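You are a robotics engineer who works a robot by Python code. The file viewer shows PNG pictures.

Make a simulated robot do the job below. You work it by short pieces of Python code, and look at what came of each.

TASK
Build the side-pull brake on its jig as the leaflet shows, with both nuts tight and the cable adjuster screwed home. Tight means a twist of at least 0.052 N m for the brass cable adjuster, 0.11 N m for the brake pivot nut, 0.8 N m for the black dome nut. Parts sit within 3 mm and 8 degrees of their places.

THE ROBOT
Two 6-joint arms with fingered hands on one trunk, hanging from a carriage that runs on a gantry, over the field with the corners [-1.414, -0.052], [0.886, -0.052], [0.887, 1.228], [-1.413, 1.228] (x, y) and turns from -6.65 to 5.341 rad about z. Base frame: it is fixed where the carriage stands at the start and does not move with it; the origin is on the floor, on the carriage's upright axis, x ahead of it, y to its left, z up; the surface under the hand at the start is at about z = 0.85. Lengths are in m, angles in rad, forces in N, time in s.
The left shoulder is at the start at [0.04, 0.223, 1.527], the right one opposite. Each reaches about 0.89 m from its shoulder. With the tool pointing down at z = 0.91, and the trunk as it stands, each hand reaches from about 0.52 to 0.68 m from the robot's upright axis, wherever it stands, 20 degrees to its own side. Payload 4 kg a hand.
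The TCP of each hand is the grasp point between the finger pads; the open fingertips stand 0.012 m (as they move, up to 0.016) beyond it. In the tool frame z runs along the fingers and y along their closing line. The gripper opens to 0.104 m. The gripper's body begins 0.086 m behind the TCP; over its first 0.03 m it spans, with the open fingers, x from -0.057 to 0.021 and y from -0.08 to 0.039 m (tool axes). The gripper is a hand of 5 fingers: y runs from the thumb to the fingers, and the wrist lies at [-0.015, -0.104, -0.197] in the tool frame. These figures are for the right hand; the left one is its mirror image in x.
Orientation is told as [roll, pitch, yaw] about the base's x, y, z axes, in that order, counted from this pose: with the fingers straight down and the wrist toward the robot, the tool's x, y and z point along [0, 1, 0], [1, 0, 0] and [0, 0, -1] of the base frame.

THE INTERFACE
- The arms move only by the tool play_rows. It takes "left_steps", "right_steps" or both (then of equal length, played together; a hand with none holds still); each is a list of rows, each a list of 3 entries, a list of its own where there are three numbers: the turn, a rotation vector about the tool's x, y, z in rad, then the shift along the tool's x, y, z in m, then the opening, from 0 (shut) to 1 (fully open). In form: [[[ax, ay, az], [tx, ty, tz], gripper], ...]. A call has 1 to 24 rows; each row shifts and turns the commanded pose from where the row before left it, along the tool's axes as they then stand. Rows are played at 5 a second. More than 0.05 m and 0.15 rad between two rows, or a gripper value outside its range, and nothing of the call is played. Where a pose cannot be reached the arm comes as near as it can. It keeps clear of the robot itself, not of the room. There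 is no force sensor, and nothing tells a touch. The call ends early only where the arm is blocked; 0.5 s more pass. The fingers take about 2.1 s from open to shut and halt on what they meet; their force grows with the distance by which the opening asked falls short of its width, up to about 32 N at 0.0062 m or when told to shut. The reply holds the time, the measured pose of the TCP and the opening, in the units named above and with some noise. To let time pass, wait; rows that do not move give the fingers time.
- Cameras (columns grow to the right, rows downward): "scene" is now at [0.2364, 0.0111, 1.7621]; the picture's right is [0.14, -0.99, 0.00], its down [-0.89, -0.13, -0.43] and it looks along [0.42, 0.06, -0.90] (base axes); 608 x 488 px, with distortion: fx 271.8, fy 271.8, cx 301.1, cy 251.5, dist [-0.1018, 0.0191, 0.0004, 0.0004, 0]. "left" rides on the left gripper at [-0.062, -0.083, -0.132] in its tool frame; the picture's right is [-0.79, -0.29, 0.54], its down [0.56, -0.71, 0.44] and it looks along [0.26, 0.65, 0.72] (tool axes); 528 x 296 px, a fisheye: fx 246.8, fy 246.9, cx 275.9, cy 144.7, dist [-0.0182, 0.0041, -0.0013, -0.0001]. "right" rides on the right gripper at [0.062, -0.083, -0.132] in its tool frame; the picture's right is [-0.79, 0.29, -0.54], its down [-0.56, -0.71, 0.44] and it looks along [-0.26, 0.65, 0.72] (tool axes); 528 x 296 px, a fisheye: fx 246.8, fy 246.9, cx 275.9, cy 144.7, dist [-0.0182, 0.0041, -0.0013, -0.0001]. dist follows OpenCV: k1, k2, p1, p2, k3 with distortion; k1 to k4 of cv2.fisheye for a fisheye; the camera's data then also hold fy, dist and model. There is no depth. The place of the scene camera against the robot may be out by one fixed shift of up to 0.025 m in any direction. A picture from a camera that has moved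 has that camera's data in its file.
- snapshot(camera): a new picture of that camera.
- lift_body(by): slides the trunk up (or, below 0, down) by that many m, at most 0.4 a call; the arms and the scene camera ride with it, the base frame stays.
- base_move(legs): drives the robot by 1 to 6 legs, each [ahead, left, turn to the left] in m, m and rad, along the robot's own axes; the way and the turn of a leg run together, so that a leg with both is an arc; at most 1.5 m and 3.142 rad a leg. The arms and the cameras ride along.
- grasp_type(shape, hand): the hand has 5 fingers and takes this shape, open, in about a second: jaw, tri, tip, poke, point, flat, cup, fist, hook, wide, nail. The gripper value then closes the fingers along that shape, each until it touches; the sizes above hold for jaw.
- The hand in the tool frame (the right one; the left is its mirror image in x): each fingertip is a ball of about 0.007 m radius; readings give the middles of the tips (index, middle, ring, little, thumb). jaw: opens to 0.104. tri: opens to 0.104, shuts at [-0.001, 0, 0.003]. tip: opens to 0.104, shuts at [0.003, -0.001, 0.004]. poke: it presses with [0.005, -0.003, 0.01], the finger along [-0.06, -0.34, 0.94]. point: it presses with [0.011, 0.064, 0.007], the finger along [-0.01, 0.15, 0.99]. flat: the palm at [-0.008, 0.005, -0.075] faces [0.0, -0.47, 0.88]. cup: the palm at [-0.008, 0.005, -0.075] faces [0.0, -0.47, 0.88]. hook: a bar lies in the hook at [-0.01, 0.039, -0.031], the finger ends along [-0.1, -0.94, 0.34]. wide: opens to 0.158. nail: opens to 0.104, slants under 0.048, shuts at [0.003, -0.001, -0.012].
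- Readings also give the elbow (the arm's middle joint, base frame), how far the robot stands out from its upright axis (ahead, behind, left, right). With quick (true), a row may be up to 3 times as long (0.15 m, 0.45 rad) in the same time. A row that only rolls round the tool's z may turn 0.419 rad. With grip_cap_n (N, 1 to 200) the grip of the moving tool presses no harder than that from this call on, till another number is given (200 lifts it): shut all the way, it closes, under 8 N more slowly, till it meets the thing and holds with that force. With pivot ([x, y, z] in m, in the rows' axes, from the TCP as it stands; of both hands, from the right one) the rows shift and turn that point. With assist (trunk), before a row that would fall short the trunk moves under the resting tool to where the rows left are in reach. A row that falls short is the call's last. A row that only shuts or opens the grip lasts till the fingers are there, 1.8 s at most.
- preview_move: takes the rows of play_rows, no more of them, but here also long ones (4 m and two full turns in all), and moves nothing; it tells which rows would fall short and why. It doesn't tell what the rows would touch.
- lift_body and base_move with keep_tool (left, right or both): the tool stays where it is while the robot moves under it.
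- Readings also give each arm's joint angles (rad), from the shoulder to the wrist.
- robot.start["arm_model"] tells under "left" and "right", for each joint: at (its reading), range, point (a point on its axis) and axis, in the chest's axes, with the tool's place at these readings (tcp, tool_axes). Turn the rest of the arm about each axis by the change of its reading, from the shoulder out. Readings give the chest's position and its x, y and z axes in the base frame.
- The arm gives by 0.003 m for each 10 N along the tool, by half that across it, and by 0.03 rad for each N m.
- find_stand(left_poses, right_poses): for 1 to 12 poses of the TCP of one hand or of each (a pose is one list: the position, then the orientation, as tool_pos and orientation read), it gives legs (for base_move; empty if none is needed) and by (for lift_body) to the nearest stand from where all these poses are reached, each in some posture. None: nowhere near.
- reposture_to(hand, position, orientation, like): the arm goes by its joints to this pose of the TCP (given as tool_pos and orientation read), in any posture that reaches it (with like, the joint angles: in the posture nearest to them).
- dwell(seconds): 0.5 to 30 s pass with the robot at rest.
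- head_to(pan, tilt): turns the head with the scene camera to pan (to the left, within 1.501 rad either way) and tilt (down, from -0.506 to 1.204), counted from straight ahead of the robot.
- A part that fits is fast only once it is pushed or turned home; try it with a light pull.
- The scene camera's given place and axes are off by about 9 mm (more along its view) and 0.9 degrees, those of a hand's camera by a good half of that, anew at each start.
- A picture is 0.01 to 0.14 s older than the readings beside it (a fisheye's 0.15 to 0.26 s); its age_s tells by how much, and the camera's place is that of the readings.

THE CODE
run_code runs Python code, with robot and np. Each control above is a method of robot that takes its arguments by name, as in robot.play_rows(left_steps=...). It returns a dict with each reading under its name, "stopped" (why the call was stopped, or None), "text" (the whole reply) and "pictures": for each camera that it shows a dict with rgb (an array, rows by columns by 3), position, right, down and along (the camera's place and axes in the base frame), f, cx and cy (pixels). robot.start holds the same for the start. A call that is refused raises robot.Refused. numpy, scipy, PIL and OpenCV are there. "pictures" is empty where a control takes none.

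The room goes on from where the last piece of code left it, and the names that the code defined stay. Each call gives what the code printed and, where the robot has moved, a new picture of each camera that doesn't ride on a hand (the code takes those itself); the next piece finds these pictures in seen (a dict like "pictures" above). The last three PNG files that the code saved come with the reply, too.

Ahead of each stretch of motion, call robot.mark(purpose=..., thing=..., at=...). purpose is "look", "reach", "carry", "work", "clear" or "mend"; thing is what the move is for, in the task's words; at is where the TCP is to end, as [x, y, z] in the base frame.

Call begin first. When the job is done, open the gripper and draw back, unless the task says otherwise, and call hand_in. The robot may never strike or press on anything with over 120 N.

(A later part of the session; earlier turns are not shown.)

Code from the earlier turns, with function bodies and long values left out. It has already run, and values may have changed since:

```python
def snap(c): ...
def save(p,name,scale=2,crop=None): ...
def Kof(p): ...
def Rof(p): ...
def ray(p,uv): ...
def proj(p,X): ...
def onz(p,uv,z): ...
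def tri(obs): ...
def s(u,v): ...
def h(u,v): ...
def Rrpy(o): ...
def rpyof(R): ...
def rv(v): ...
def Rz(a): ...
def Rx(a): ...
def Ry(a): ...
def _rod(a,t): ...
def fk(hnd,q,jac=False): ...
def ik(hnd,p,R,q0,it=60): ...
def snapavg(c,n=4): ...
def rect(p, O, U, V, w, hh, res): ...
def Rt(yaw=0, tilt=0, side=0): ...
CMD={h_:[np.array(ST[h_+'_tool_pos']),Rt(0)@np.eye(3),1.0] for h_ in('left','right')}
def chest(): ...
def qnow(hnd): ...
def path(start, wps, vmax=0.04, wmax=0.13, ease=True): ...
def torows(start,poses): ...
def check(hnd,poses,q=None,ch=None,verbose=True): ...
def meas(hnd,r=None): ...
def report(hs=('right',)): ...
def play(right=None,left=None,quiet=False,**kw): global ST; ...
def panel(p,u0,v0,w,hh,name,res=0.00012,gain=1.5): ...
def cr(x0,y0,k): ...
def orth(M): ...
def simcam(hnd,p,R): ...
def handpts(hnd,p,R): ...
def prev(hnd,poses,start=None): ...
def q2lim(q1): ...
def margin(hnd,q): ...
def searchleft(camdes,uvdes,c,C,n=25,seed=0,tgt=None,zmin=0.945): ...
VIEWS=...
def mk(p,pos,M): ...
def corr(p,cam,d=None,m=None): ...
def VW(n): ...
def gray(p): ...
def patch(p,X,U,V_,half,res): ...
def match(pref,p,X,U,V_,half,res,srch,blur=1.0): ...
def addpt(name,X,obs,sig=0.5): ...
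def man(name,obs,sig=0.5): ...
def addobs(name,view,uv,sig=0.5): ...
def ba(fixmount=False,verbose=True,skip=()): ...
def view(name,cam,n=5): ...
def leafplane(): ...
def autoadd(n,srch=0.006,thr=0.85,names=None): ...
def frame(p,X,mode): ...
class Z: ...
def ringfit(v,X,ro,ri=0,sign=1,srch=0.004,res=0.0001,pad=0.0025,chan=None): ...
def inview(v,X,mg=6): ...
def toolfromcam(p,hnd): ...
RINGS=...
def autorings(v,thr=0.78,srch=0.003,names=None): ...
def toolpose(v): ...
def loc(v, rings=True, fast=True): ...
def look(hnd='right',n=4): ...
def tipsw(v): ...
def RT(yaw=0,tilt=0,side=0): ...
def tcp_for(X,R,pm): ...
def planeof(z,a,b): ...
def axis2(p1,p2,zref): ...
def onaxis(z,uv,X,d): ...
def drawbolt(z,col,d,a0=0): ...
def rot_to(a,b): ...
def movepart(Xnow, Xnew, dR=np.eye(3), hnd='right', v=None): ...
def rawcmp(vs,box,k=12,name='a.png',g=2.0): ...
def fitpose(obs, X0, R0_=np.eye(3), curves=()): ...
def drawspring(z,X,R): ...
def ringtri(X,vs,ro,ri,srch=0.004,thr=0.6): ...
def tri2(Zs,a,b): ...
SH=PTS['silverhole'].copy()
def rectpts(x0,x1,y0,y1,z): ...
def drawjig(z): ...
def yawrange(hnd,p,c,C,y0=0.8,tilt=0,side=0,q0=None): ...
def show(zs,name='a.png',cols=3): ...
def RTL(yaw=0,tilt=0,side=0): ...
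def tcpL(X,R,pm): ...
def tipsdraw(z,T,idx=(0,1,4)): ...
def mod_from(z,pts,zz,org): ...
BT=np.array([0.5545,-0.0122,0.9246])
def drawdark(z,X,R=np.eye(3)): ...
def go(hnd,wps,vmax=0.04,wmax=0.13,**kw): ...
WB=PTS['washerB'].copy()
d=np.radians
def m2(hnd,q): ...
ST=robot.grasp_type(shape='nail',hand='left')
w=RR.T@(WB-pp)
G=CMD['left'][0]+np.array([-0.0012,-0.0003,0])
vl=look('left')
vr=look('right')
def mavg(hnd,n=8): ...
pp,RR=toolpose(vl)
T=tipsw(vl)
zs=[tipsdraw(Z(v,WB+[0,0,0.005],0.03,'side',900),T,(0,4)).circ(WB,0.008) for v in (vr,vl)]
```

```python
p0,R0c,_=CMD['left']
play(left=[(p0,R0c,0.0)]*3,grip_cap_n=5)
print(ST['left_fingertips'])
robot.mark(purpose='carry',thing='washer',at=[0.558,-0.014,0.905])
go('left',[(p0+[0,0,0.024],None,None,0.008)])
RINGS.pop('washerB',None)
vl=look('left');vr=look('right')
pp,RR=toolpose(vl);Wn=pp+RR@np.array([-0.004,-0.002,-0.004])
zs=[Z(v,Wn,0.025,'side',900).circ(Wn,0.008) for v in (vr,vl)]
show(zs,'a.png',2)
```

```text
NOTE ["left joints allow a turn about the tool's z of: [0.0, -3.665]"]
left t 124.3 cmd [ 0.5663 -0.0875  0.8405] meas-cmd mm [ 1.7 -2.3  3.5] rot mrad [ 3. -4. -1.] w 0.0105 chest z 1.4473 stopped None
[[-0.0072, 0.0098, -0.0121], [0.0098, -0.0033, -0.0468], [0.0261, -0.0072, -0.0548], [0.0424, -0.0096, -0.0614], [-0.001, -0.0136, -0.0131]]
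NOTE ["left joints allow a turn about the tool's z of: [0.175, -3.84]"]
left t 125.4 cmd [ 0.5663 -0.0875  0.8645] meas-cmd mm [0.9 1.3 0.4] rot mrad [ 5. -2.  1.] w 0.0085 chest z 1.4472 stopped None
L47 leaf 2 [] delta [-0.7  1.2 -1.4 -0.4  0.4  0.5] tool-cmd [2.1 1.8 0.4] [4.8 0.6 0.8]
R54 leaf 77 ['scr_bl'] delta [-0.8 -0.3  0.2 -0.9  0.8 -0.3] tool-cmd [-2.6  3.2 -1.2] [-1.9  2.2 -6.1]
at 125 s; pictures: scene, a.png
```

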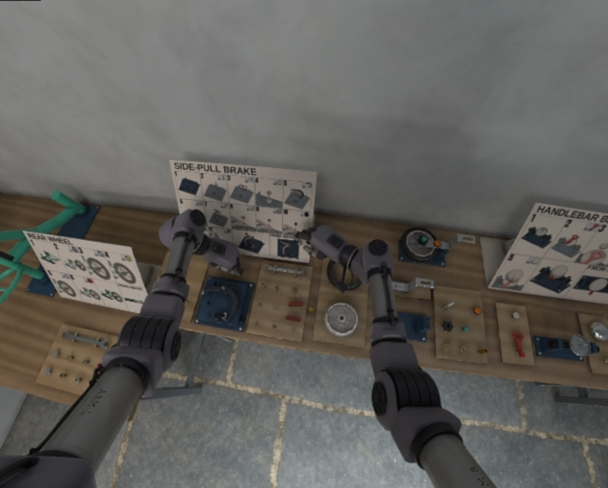

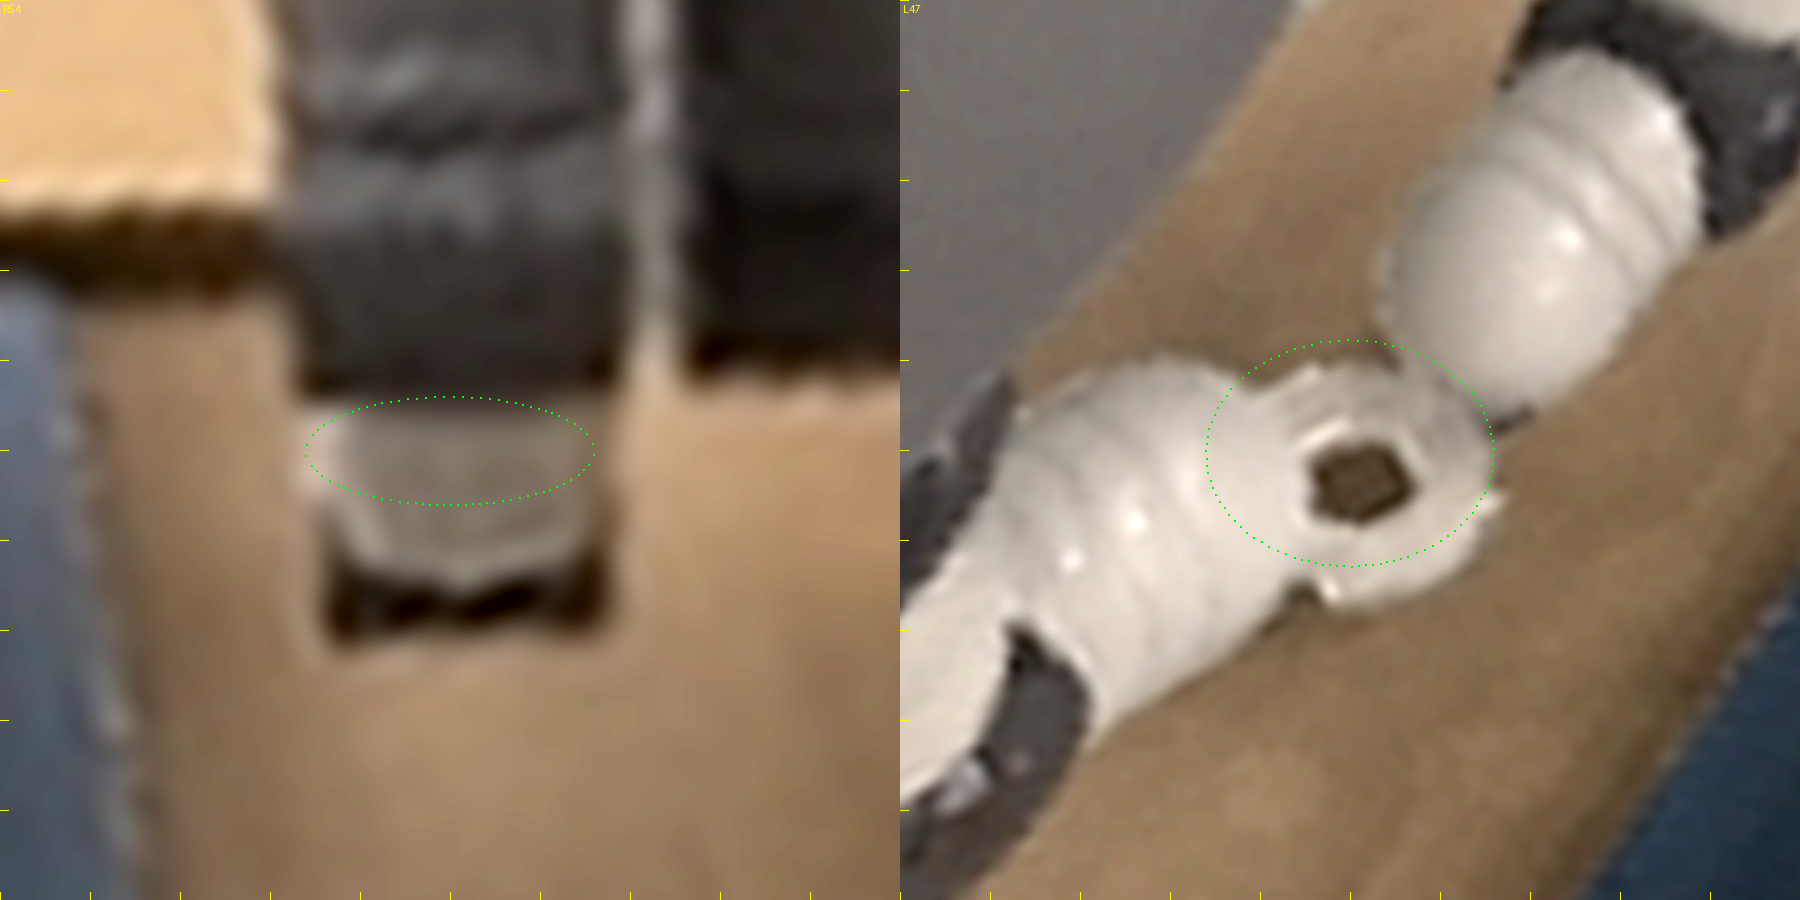

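```python
def intool(v,uv,zt):
    pp,RR=toolpose(v);p=VW(v);o=RR.T@(p['position']-pp);d_=RR.T@ray(p,uv);return o+d_*(zt-o[2])/d_[2]
WT2=intool(vl,zs[1].uv(1360-900,480),-0.003);print(WT2)
Rb=RTL(0);Hb=tcpL(BT+[0,0,0.008],Rb,WT2);print(Hb)
p0=CMD['left'][0]
wps=[(np.array([p0[0],p0[1],0.93]),None,None,0.025),(np.array([0.562,-0.04,0.945]),RTL(d(-45)),None),(Hb+[0,0,0.006],Rb,None),(Hb,None,None)]
poses=path(CMD['left'],wps,wmax=0.14);print(len(poses),prev('left',poses));check('left',poses)
go('left',wps,wmax=0.14)
vl=look('left');vr=look('right')
Xw=BT+[0,0,0.008]
zs=[Z(v,BT+[0,0,0.003],0.018,'side',900).circ(Xw,0.008).circ(BT,0.003,(255,0,0)) for v in (vr,vl)]
show(zs,'a.png',2)
```

```text
[-0.0052 -0.0028 -0.003 ]
[ 0.5612 -0.0157  0.9291]
16 every row is in reach
check left n 16 err 0.0000 margin 0.29 jump 0.15 q [-0.15  0.1   1.89  0.07 -1.09  0.03]
NOTE ["left joints allow a turn about the tool's z of: [1.92, -2.269]"]
left t 129.0 cmd [ 0.5612 -0.0157  0.9291] meas-cmd mm [0.4 1.1 0.3] rot mrad [10. -5.  3.] w 0.0085 chest z 1.4472 stopped None
L48 leaf 31 ['scr_br', 'ring'] delta [-4.3  1.1 -0.6 -0.8 -0.5  1.7] tool-cmd [-0.   0.2  0.6] [ 3.2 -2.8  2.6]
R55 leaf 91 ['scr_bl', 'ring'] delta [-0.6  0.2 -0.1 -1.3  0.9 -0.2] tool-cmd [-3.   3.2 -1.3] [-1.7  2.9 -6.6]
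at 129 s; pictures: scene, a.png
```

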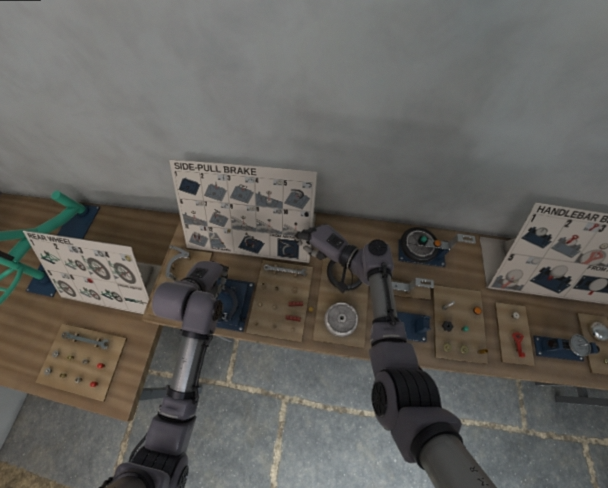

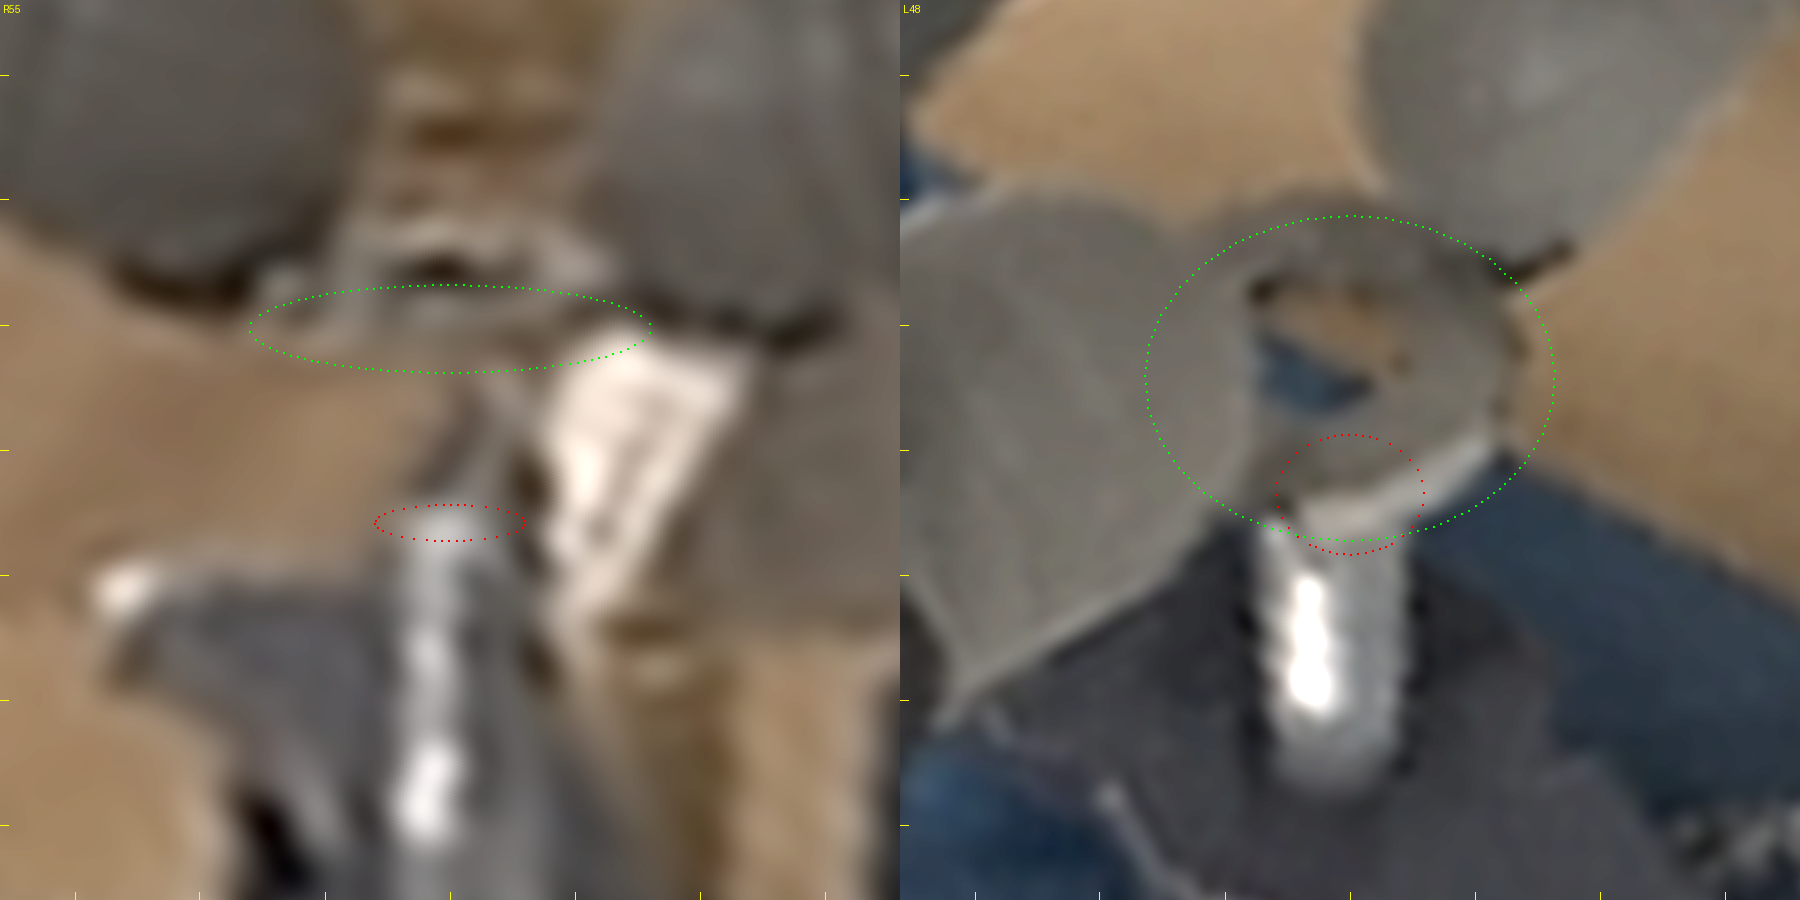

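```python
p0=CMD['left'][0]+np.array([-0.0002,-0.0002,0])
go('left',[(p0+[0,0,-0.006],None,None,0.006),(p0+[0,0,-0.0135],None,None,0.0025)])
vl=look('left');vr=look('right')
Xw=BT+[0,0,-0.004]
zs=[Z(v,BT+[0,0,-0.003],0.018,'side',900).circ(BT,0.003,(255,0,0)) for v in (vr,vl)]
show(zs,'a.png',2)
```

```text
NOTE ["left joints allow a turn about the tool's z of: [2.094, -2.443]"]
left t 130.3 cmd [ 0.561  -0.0159  0.9156] meas-cmd mm [ 1.  -0.1  0.6] rot mrad [ 8. -4. -0.] w 0.0085 chest z 1.4472 stopped None
L49 leaf 28 ['scr_br'] delta [-3.2  1.2 -4.  -2.2 -0.3  1.3] tool-cmd [0.2 0.2 1.3] [ 2.8 -2.4 -2.6]
R56 leaf 91 ['scr_bl', 'ring'] delta [-0.5 -0.2 -0.1 -1.   0.9 -0.3] tool-cmd [-2.8  3.2 -1.4] [-1.7  2.5 -6.5]
at 130 s; pictures: scene, a.png
```

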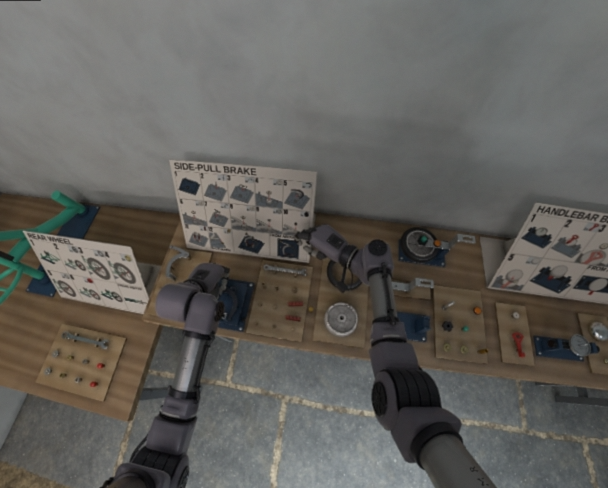

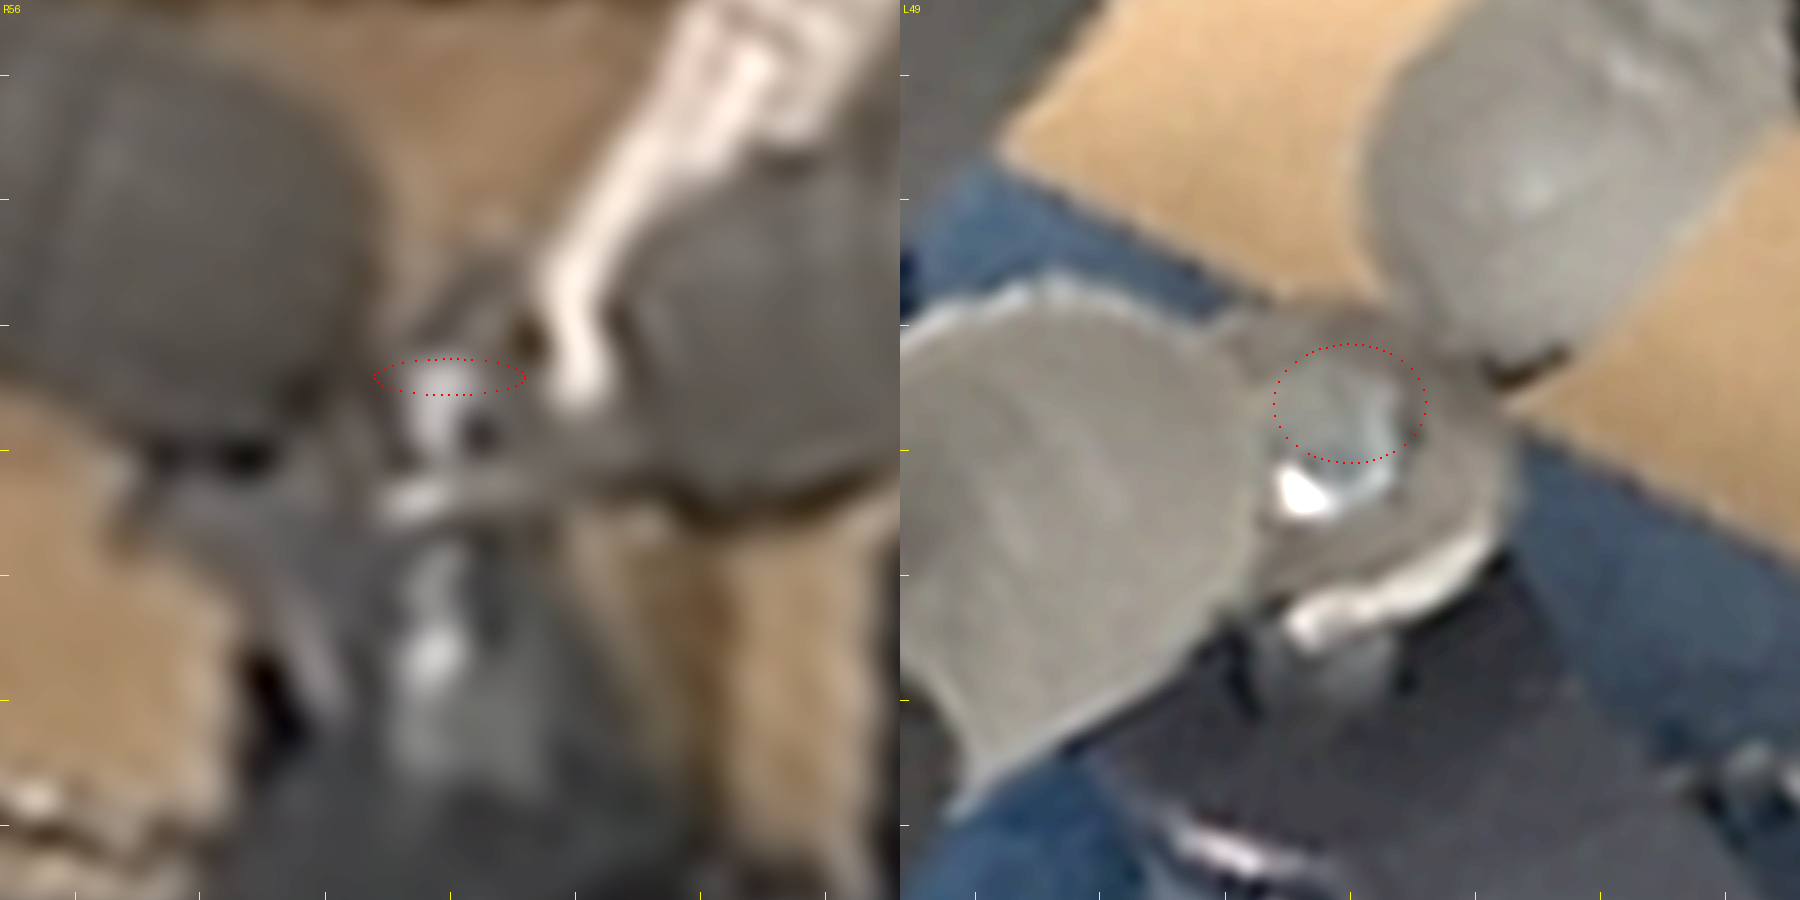

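```python
p0=CMD['left'][0]+[0,0,-0.0118]
go('left',[(p0,None,None,0.004)])
robot.mark(purpose='clear',thing='washer',at=(p0+[0,0,0.05]).tolist())
go('left',[(None,None,0.2),(p0+[0,0,0.05],None,0.3,0.017)])
vl=look('left');vr=look('right')
zs=[Z(v,[0.5545,-0.0122,0.91],0.022,'side',900).circ(BT,0.003,(255,0,0)).circ([0.5545,-0.0122,0.9065],0.008) for v in (vr,vl)]
show(zs,'a.png',2)
# silver arm in older views
print([ (v,proj(VW(v),SH).round()) for v in VIEWS if inview(v,SH)])
```

```text
NOTE ["left joints allow a turn about the tool's z of: [2.094, -2.443]"]
left t 131.4 cmd [ 0.561  -0.0159  0.9038] meas-cmd mm [ 1.3 -0.3  0.6] rot mrad [ 8. -4. -0.] w 0.0085 chest z 1.4472 stopped None
NOTE ["left joints allow a turn about the tool's z of: [1.92, -1.047]"]
left t 133.6 cmd [ 0.561  -0.0159  0.9538] meas-cmd mm [ 1.2 -0.2  1.1] rot mrad [ 8. -4. -0.] w 0.0306 chest z 1.4472 stopped None
L50 leaf 36 ['scr_br', 'scr_fr', 'ring'] delta [-0.9  0.5 -2.5 -1.8  0.1  0.2] tool-cmd [0.6 0.3 0.6] [ 5.4 -2.2 -0.2]
R57 leaf 93 ['scr_bl', 'ring'] delta [-0.5 -0.1  0.  -1.1  1.  -0.3] tool-cmd [-2.8  3.2 -1.3] [-1.7  2.2 -6.4]
[('S0', array([357., 237.])), ('S1', array([332., 262.])), ('L0', array([471.,  34.])), ('L1', array([488.,  95.])), ('R0', array([153., 118.])), ('R1', array([ 81., 132.])), ('R2', array([ 73., 160.])), ('R4', array([172.,  52.])), ('R5', array([186.,  15.])), ('L3', array([289., 260.])), ('S2', array([334., 252.])), ('L4', array([289., 260.])), ('L5', array([290., 260.])), ('L6', array([289., 260.])), ('L7', array([289., 260.])), ('L8', array([289., 260.])), ('L9', array([289., 260.])), ('L10', array([289., 260.])), ('R13', array([320.,  32.])), ('L11', array([289., 260.])), ('R14', array([314.,  36.])), ('L12', array([289., 260.])), ('R15', array([299.,  88.])),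 ('L13', array([290., 260.])), ('R16', array([337.,  50.])), ('L14', array([290., 260.])), ('R17', array([347.,  42.])), ('L15', array([289., 260.])), ('R18', array([313.,  73.])), ('L16', array([289., 260.])), ('R19', array([297.,  77.])), ('L17', array([290., 260.])), ('R20', array([356., 115.])), ('L18', array([290., 260.])), ('L19', array([289., 259.])), ('R24', array([389.,  75.])), ('R25', array([397.,  69.])), ('R26', array([397.,  68.])), ('R27', array([388.,  75.])), ('L20', array([289., 260.])), ('R28', array([189.,  40.])), ('L21', array([289., 259.])), ('L22', array([289., 260.])), ('L23', array([289., 260.])), ('L24', array([289., 260.])), ('L25', array([289., 260.])), ('R35', array([213.,  39.])), ('L26', array([290., 259.])), ('R36', array([216.,  30.])), ('L27', array([289., 260.])), ('R37', array([209.,  45.])), ('L28', array([289., 260.])), ('R38', array([173., 126.])), ('L29', array([283., 137.])), ('L30', array([256., 103.])), ('R39', array([173., 126.])), ('L31', array([248.,  97.])), ('R40', array([173., 126.])), ('L32', array([247.,  95.])), ('L33', array([254., 101.])), ('R41', array([173., 126.])), ('L34', array([183., 197.])), ('R42', array([173., 126.])), ('L35', array([169., 198.])), ('R43', array([173., 126.])), ('L36', array([161., 194.])), ('L37', array([183., 205.])), ('R44', array([173., 126.])), ('L38', array([164., 189.])), ('R45', array([173., 126.])), ('L39', array([164., 189.])), ('R46', array([173., 126.])), ('R47', array([173., 126.])), ('R48', array([173., 126.])), ('R49', array([173., 126.])), ('R50', array([173., 126.])), ('R51', array([172., 126.])), ('R52', array([135., 107.])), ('R53', array([135., 108.])), ('R54', array([135., 108.])), ('L48', array([179., 200.])), ('R55', array([135., 107.])), ('L49', array([171., 198.])),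 ('R56', array([135., 108.])), ('L50', array([193., 206.])), ('R57', array([135., 108.]))]
at 134 s; pictures: scene, a.png
```

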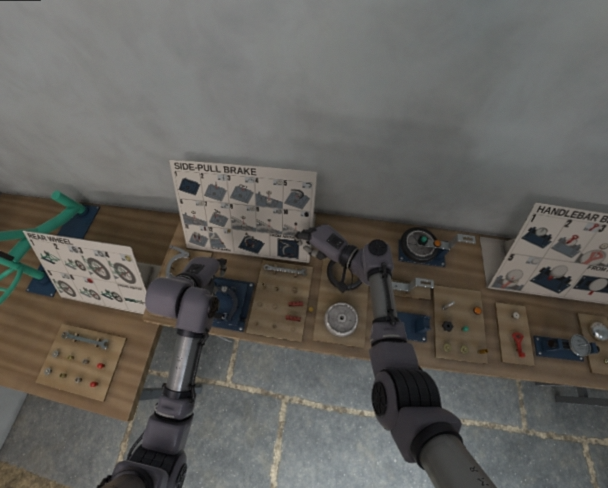

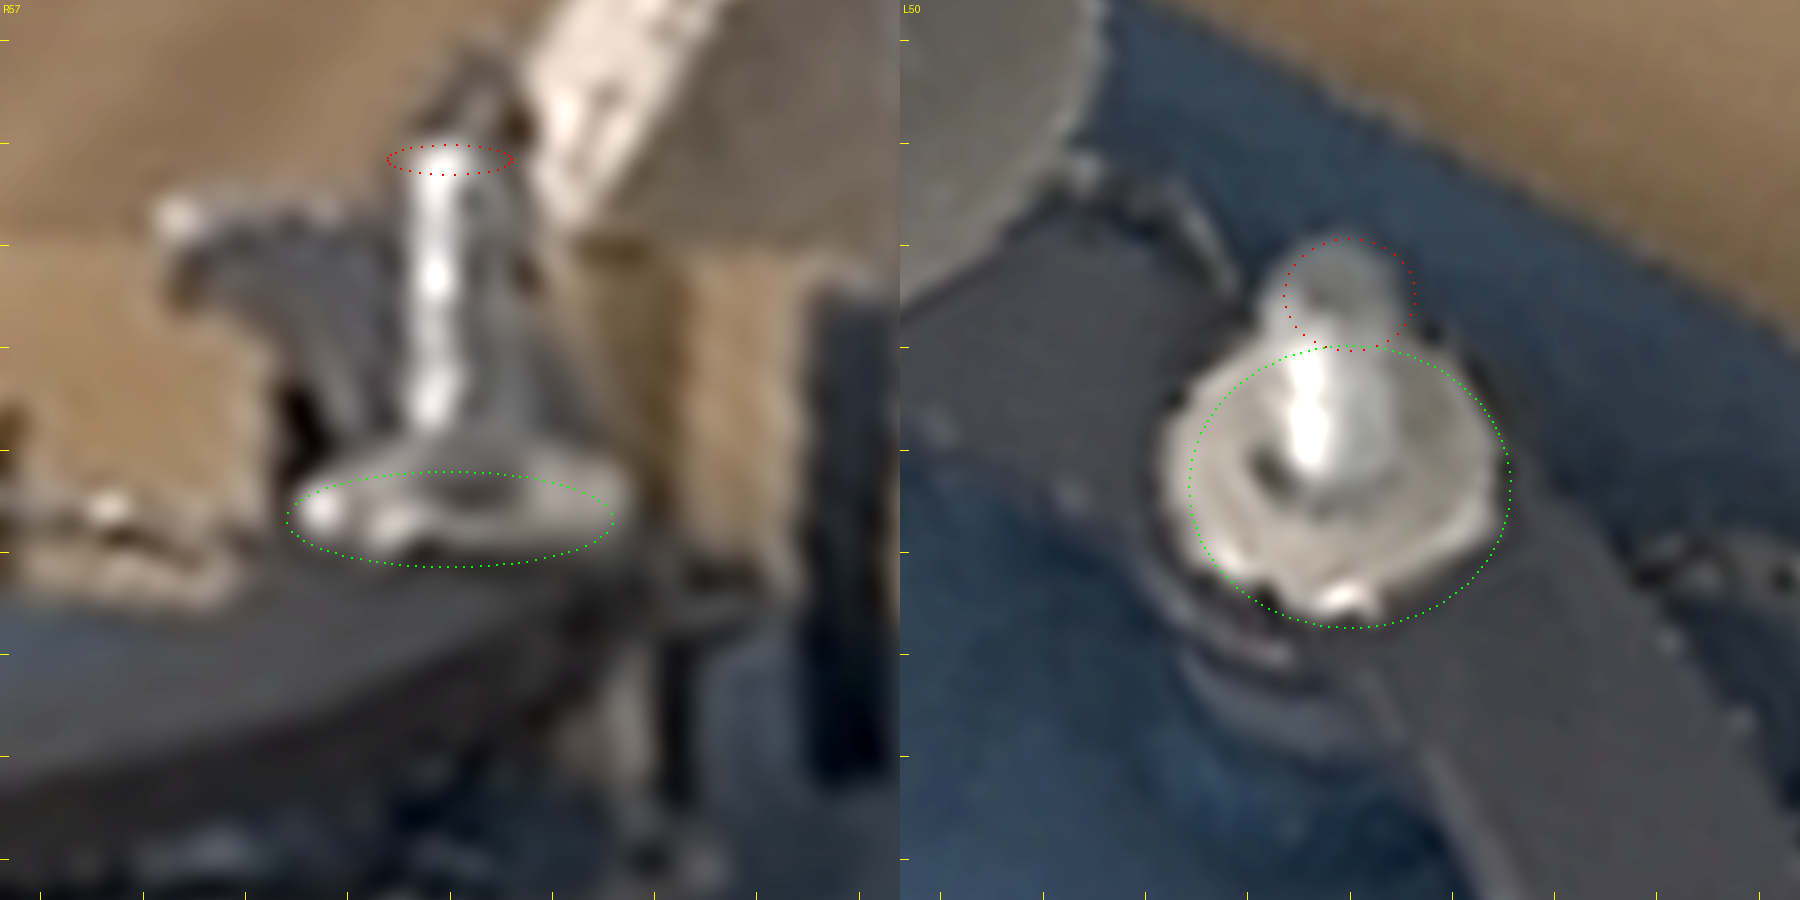

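```python
ZS=[Z(v,SH+[0.025,0.03,0],0.065,'top',650) for v in ('L28','L29','L30','R20','R27','R13')]
for z_ in ZS:z_.dot([SH,SH+[0.036,0.022,0]])
show(ZS,'a.png',3)
```

```text
at 134 s; pictures: a.png
```

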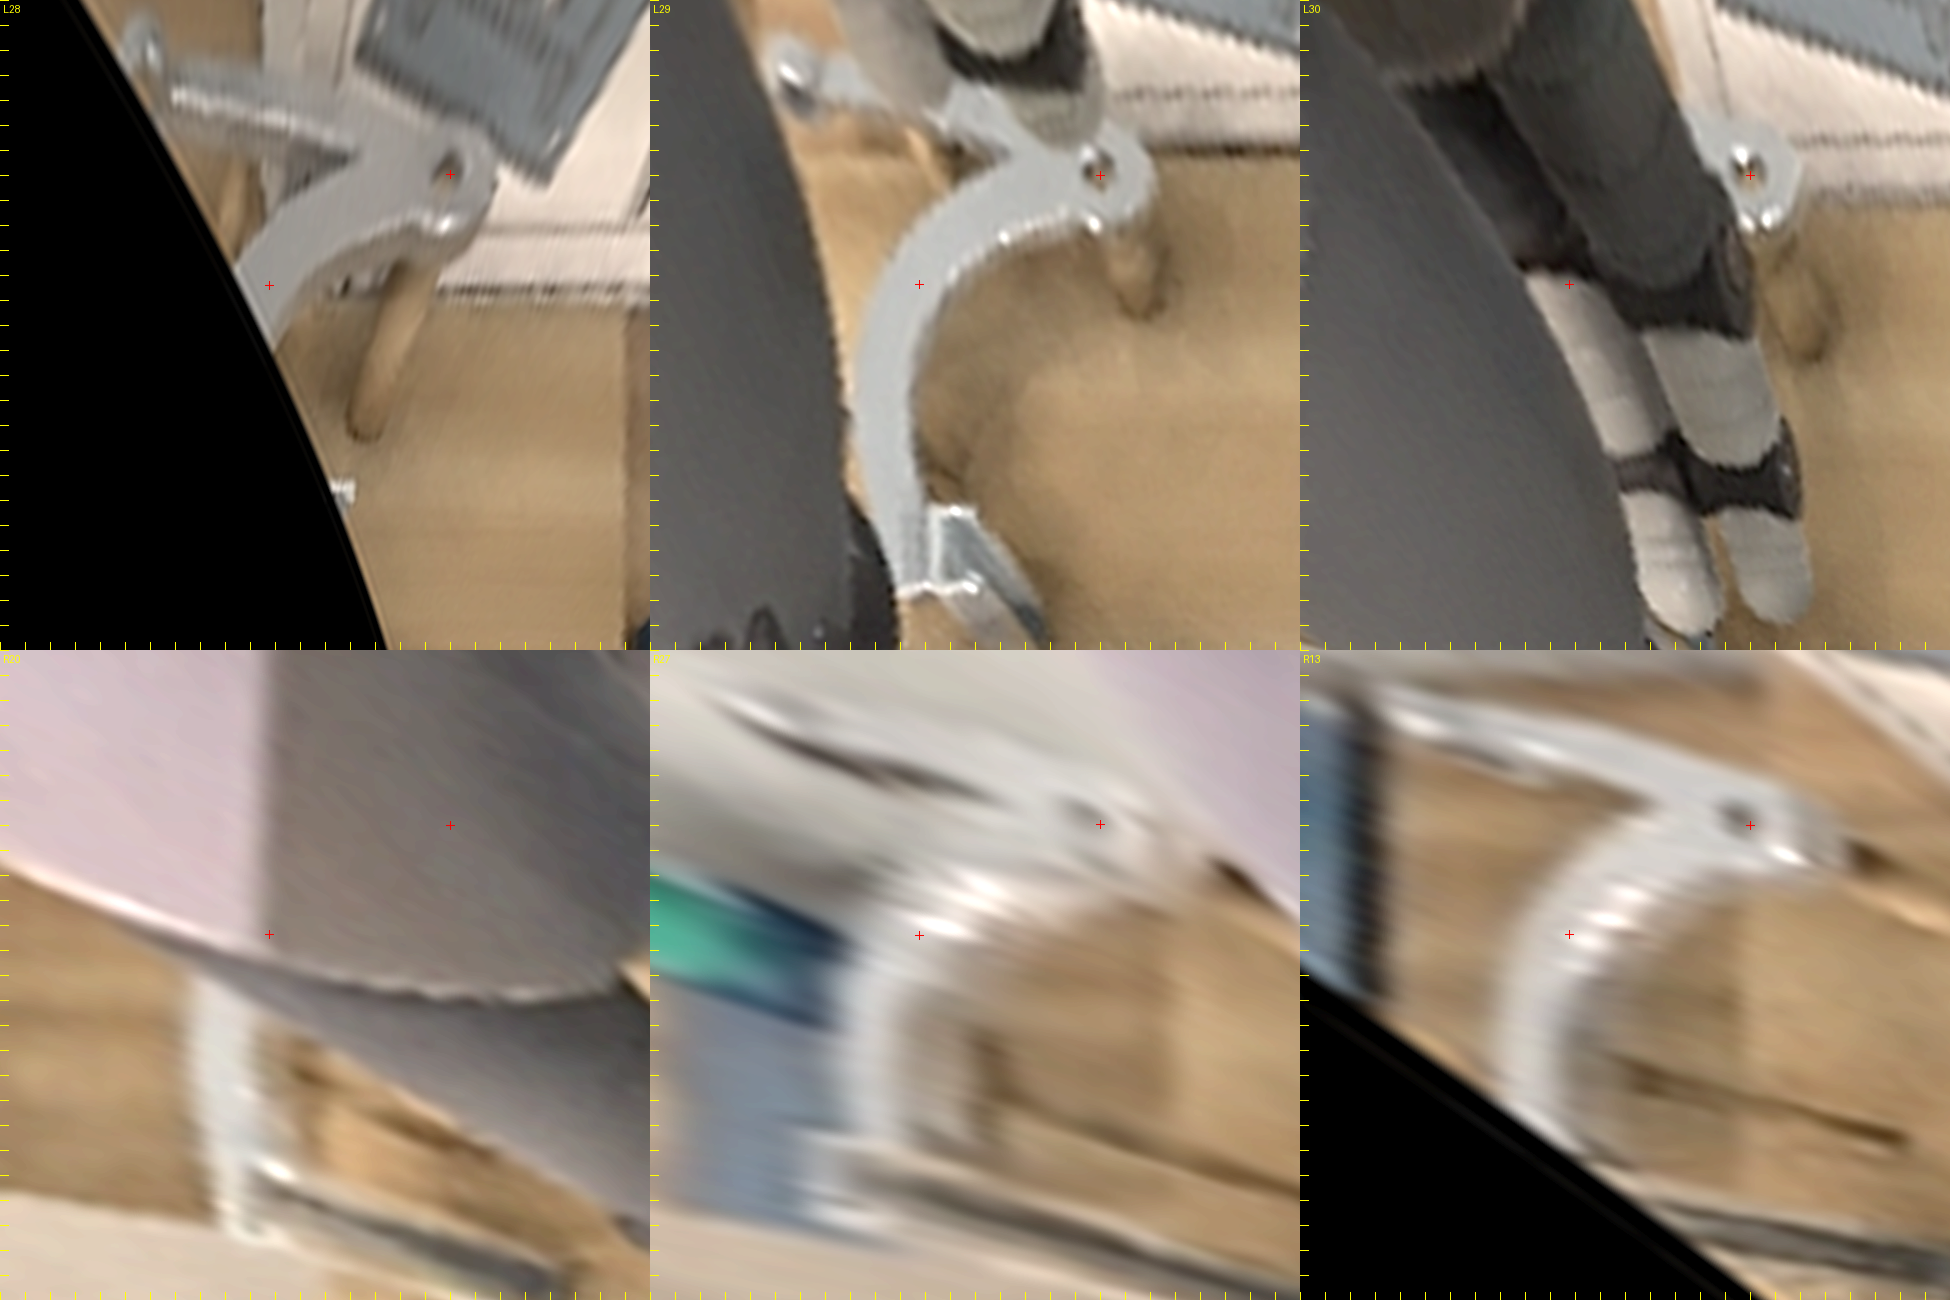

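```python
PV=np.array([0.5545,-0.0122,0.9055])
zt=[Z(v,PV+[0.025,0.03,0],0.065,'top',975) for v in ('L44',)]+[Z('L29',SH+[0.025,0.03,0],0.065,'top',975)]
show(zt,'a.png',2)
c,C=chest()
for p_ in ([0.5975,0.028,0.915],[0.5975,0.028,0.96],[0.763,-0.069,0.89],[0.763,-0.069,0.95]):
    print(p_,yawrange('left',p_,c,C,y0=0.3,q0=qnow('left')))
```

```text
[0.5975, 0.028, 0.915] [-120, 134]
[0.5975, 0.028, 0.96] [-114, 120]
[0.763, -0.069, 0.89] [-63, 134]
[0.763, -0.069, 0.95] [-85, 157]
at 134 s; pictures: a.png
```

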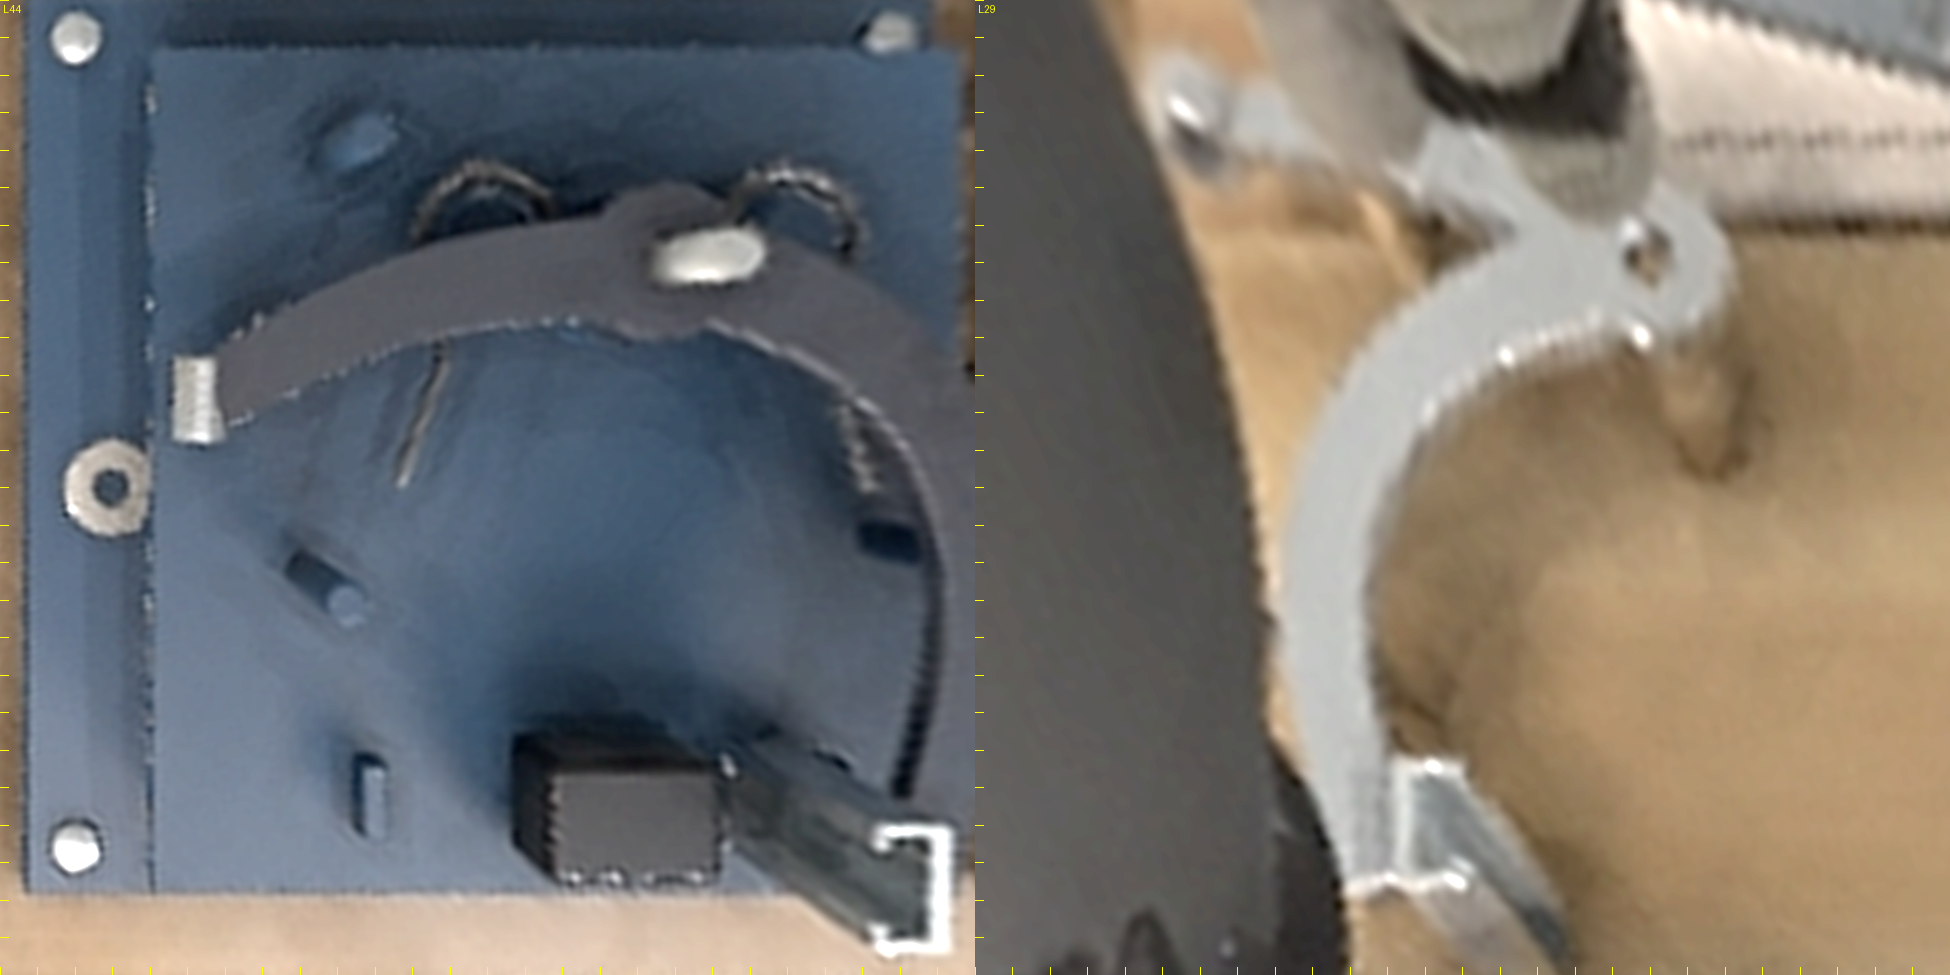

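```python
pp,RR=toolpose('L39')
z1=Z('R46',pp+[0,0,0.045],0.085,'side',650)
for yy in (0.04,0.05,0.06,0.07):z1.line([pp+RR@[0,yy,0.0],pp+RR@[0,yy,-0.12]],(0,255,0))
for yy in (-0.04,-0.05,-0.06):z1.line([pp+RR@[0,yy,0.0],pp+RR@[0,yy,-0.12]],(255,0,0))
z2=Z('R57',[0.846,-0.03,0.92],0.12,'side',650).dot([[0.846,-0.072,0.985]])
S9=robot.snapshot(camera='scene')['pictures']['scene']
z3=Z(S9,[0.82,-0.03,0.92],0.15,'side',650).dot([[0.846,-0.072,0.985],SH])
z4=Z('L50',[0.82,-0.03,0.92],0.15,'side',650).dot([[0.846,-0.072,0.985],SH])
z5=Z('R13',[0.82,-0.03,0.92],0.15,'side',650).dot([[0.846,-0.072,0.985],SH])
z6=Z('L0',[0.82,-0.03,0.92],0.15,'side',650).dot([[0.846,-0.072,0.985],SH])
show([z1,z2,z3,z4,z5,z6],'a.png',3)
```

```text
at 134 s; pictures: a.png
```

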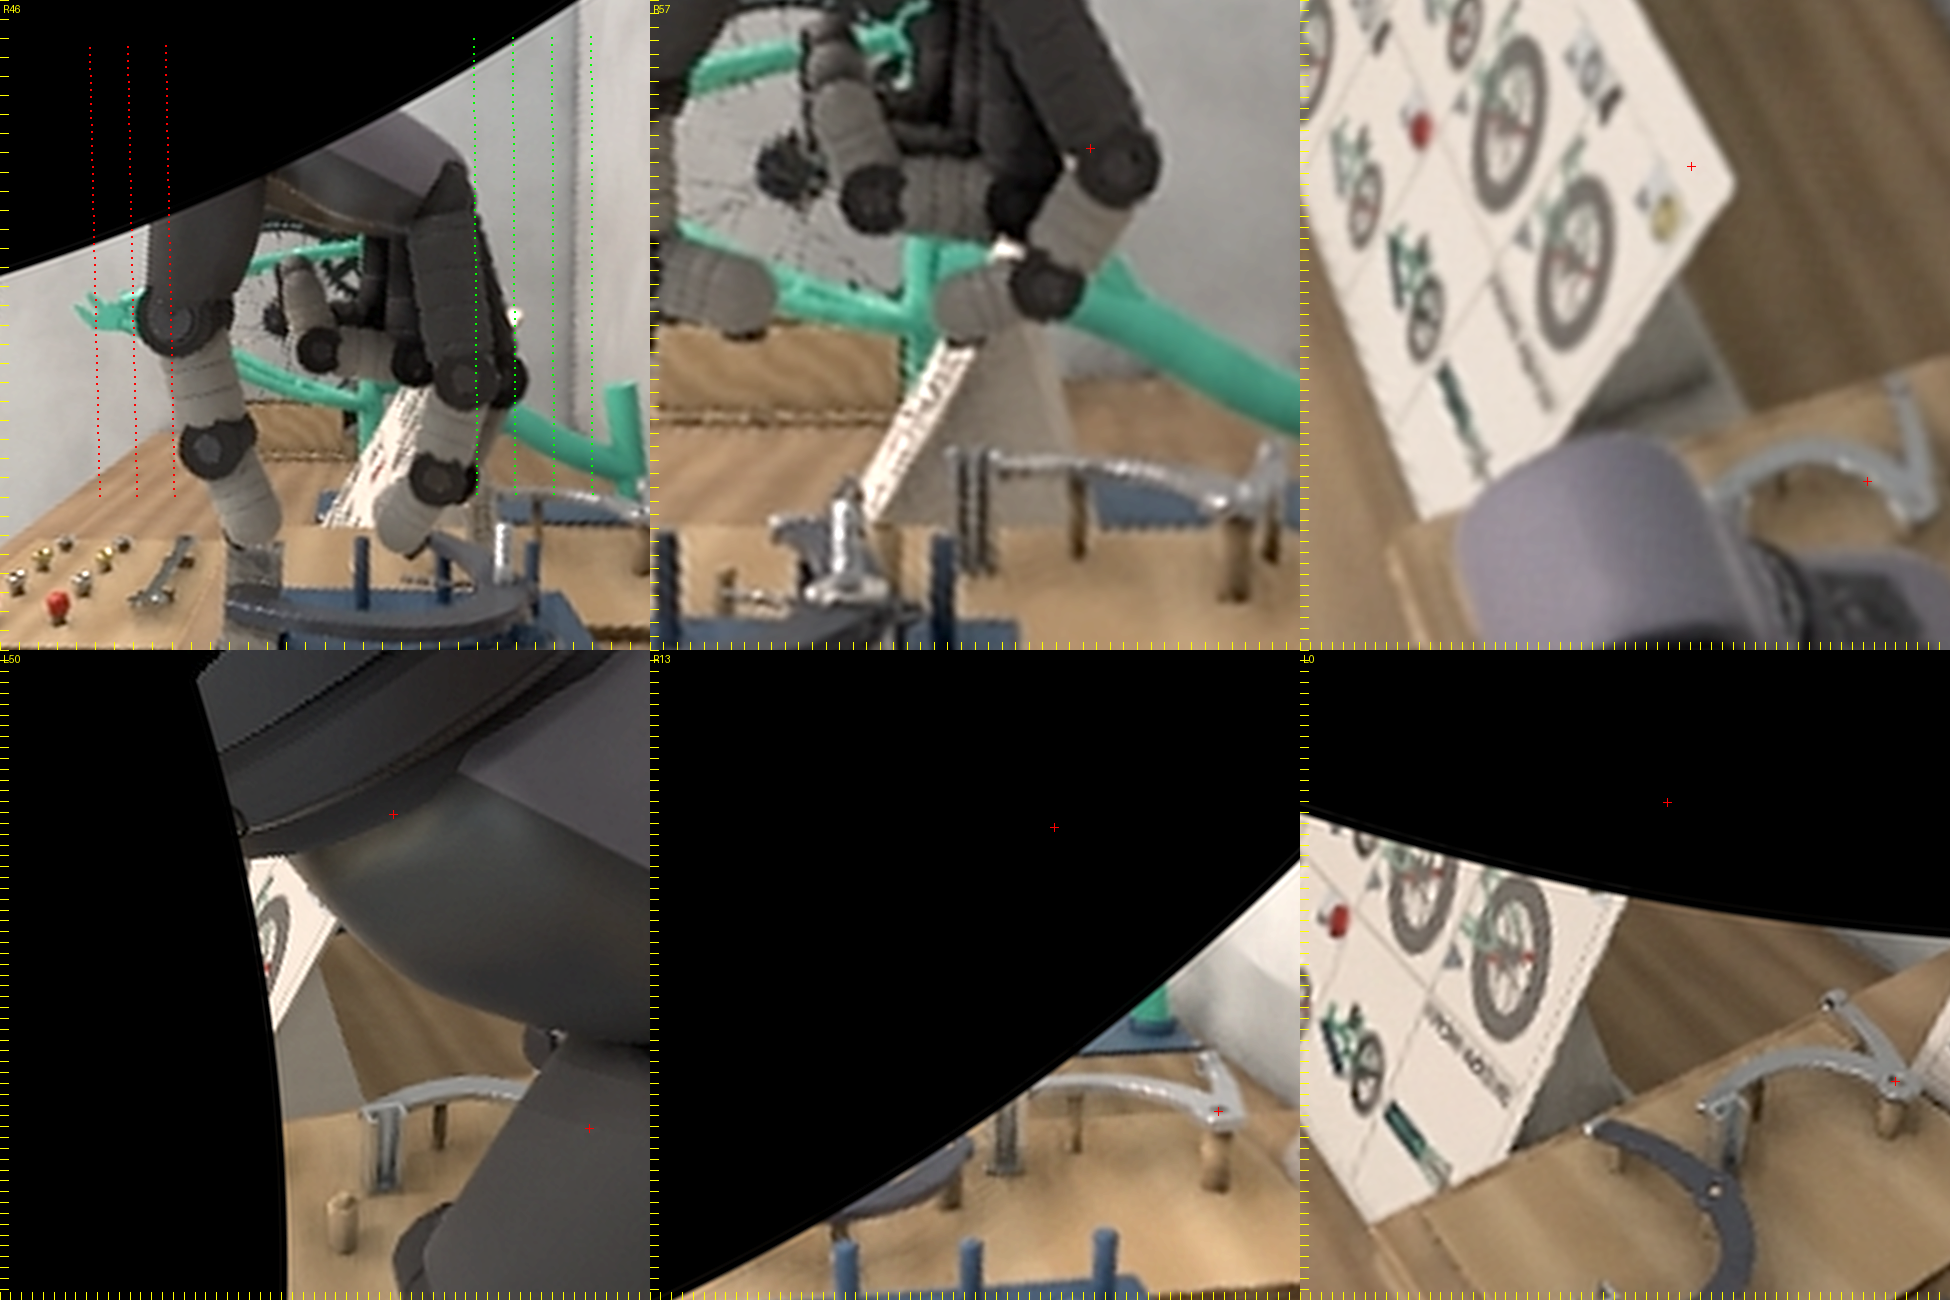

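```python
Rs_=RTL(d(88),0.035);PM_=np.array([0.0013,0.0005,0.0052]);SG=np.array([0.0432,0.041,-0.002])
GS=tcpL(SH+SG,Rs_,PM_);print(GS)
robot.mark(purpose='reach',thing='silver arm',at=GS.tolist())
ST=robot.grasp_type(shape='tri',hand='left');CMD['left'][2]=1.0
wps=[(np.array([0.68,-0.05,0.962]),RTL(d(55),0.02),0.4),(GS+[0,0,0.045],Rs_,0.24),(GS+[0,0,0.025],None,None,0.02)]
poses=path(CMD['left'],wps,wmax=0.14);print(len(poses),prev('left',poses));check('left',poses)
go('left',wps,wmax=0.14,grip_cap_n=10)
vl=look('left');vr=look('right')
T=tipsw(vl)
zs=[Z(vr,SH+[0.03,0.03,0.01],0.07,'side',900),Z(vl,SH+[0.025,0.03,0],0.065,'top',900)]
for z_ in zs:tipsdraw(z_,T).dot([SH,SH+SG+[0,0,0.002]])
show(zs,'a.png',2);save(VIEWS[vl][1],'b.png',2)
```

```text
[ 0.764  -0.0704  0.8894]
13 every row is in reach
check left n 13 err 0.0000 margin 0.30 jump 0.15 q [ 0.3   0.24  1.13 -0.46 -1.38  1.55]
NOTE ["left joints allow a turn about the tool's z of: [2.793, -0.873]"]
left t 137.7 cmd [ 0.764  -0.0704  0.9144] meas-cmd mm [1.2 1.7 2.4] rot mrad [7. 3. 2.] w 0.0255 chest z 1.4472 stopped None
L51 leaf 6 [] delta [ 0.6  1.5 -0.  -1.1  0.4 -0. ] tool-cmd [0.1 1.1 0.7] [7.9 4.4 2.6]
R58 leaf 91 ['scr_bl', 'ring'] delta [-0.2  0.3 -0.  -1.4  1.2 -0.5] tool-cmd [-2.9  3.5 -1.6] [-1.4  2.6 -6.6]
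at 138 s; pictures: scene, a.png, b.png
```

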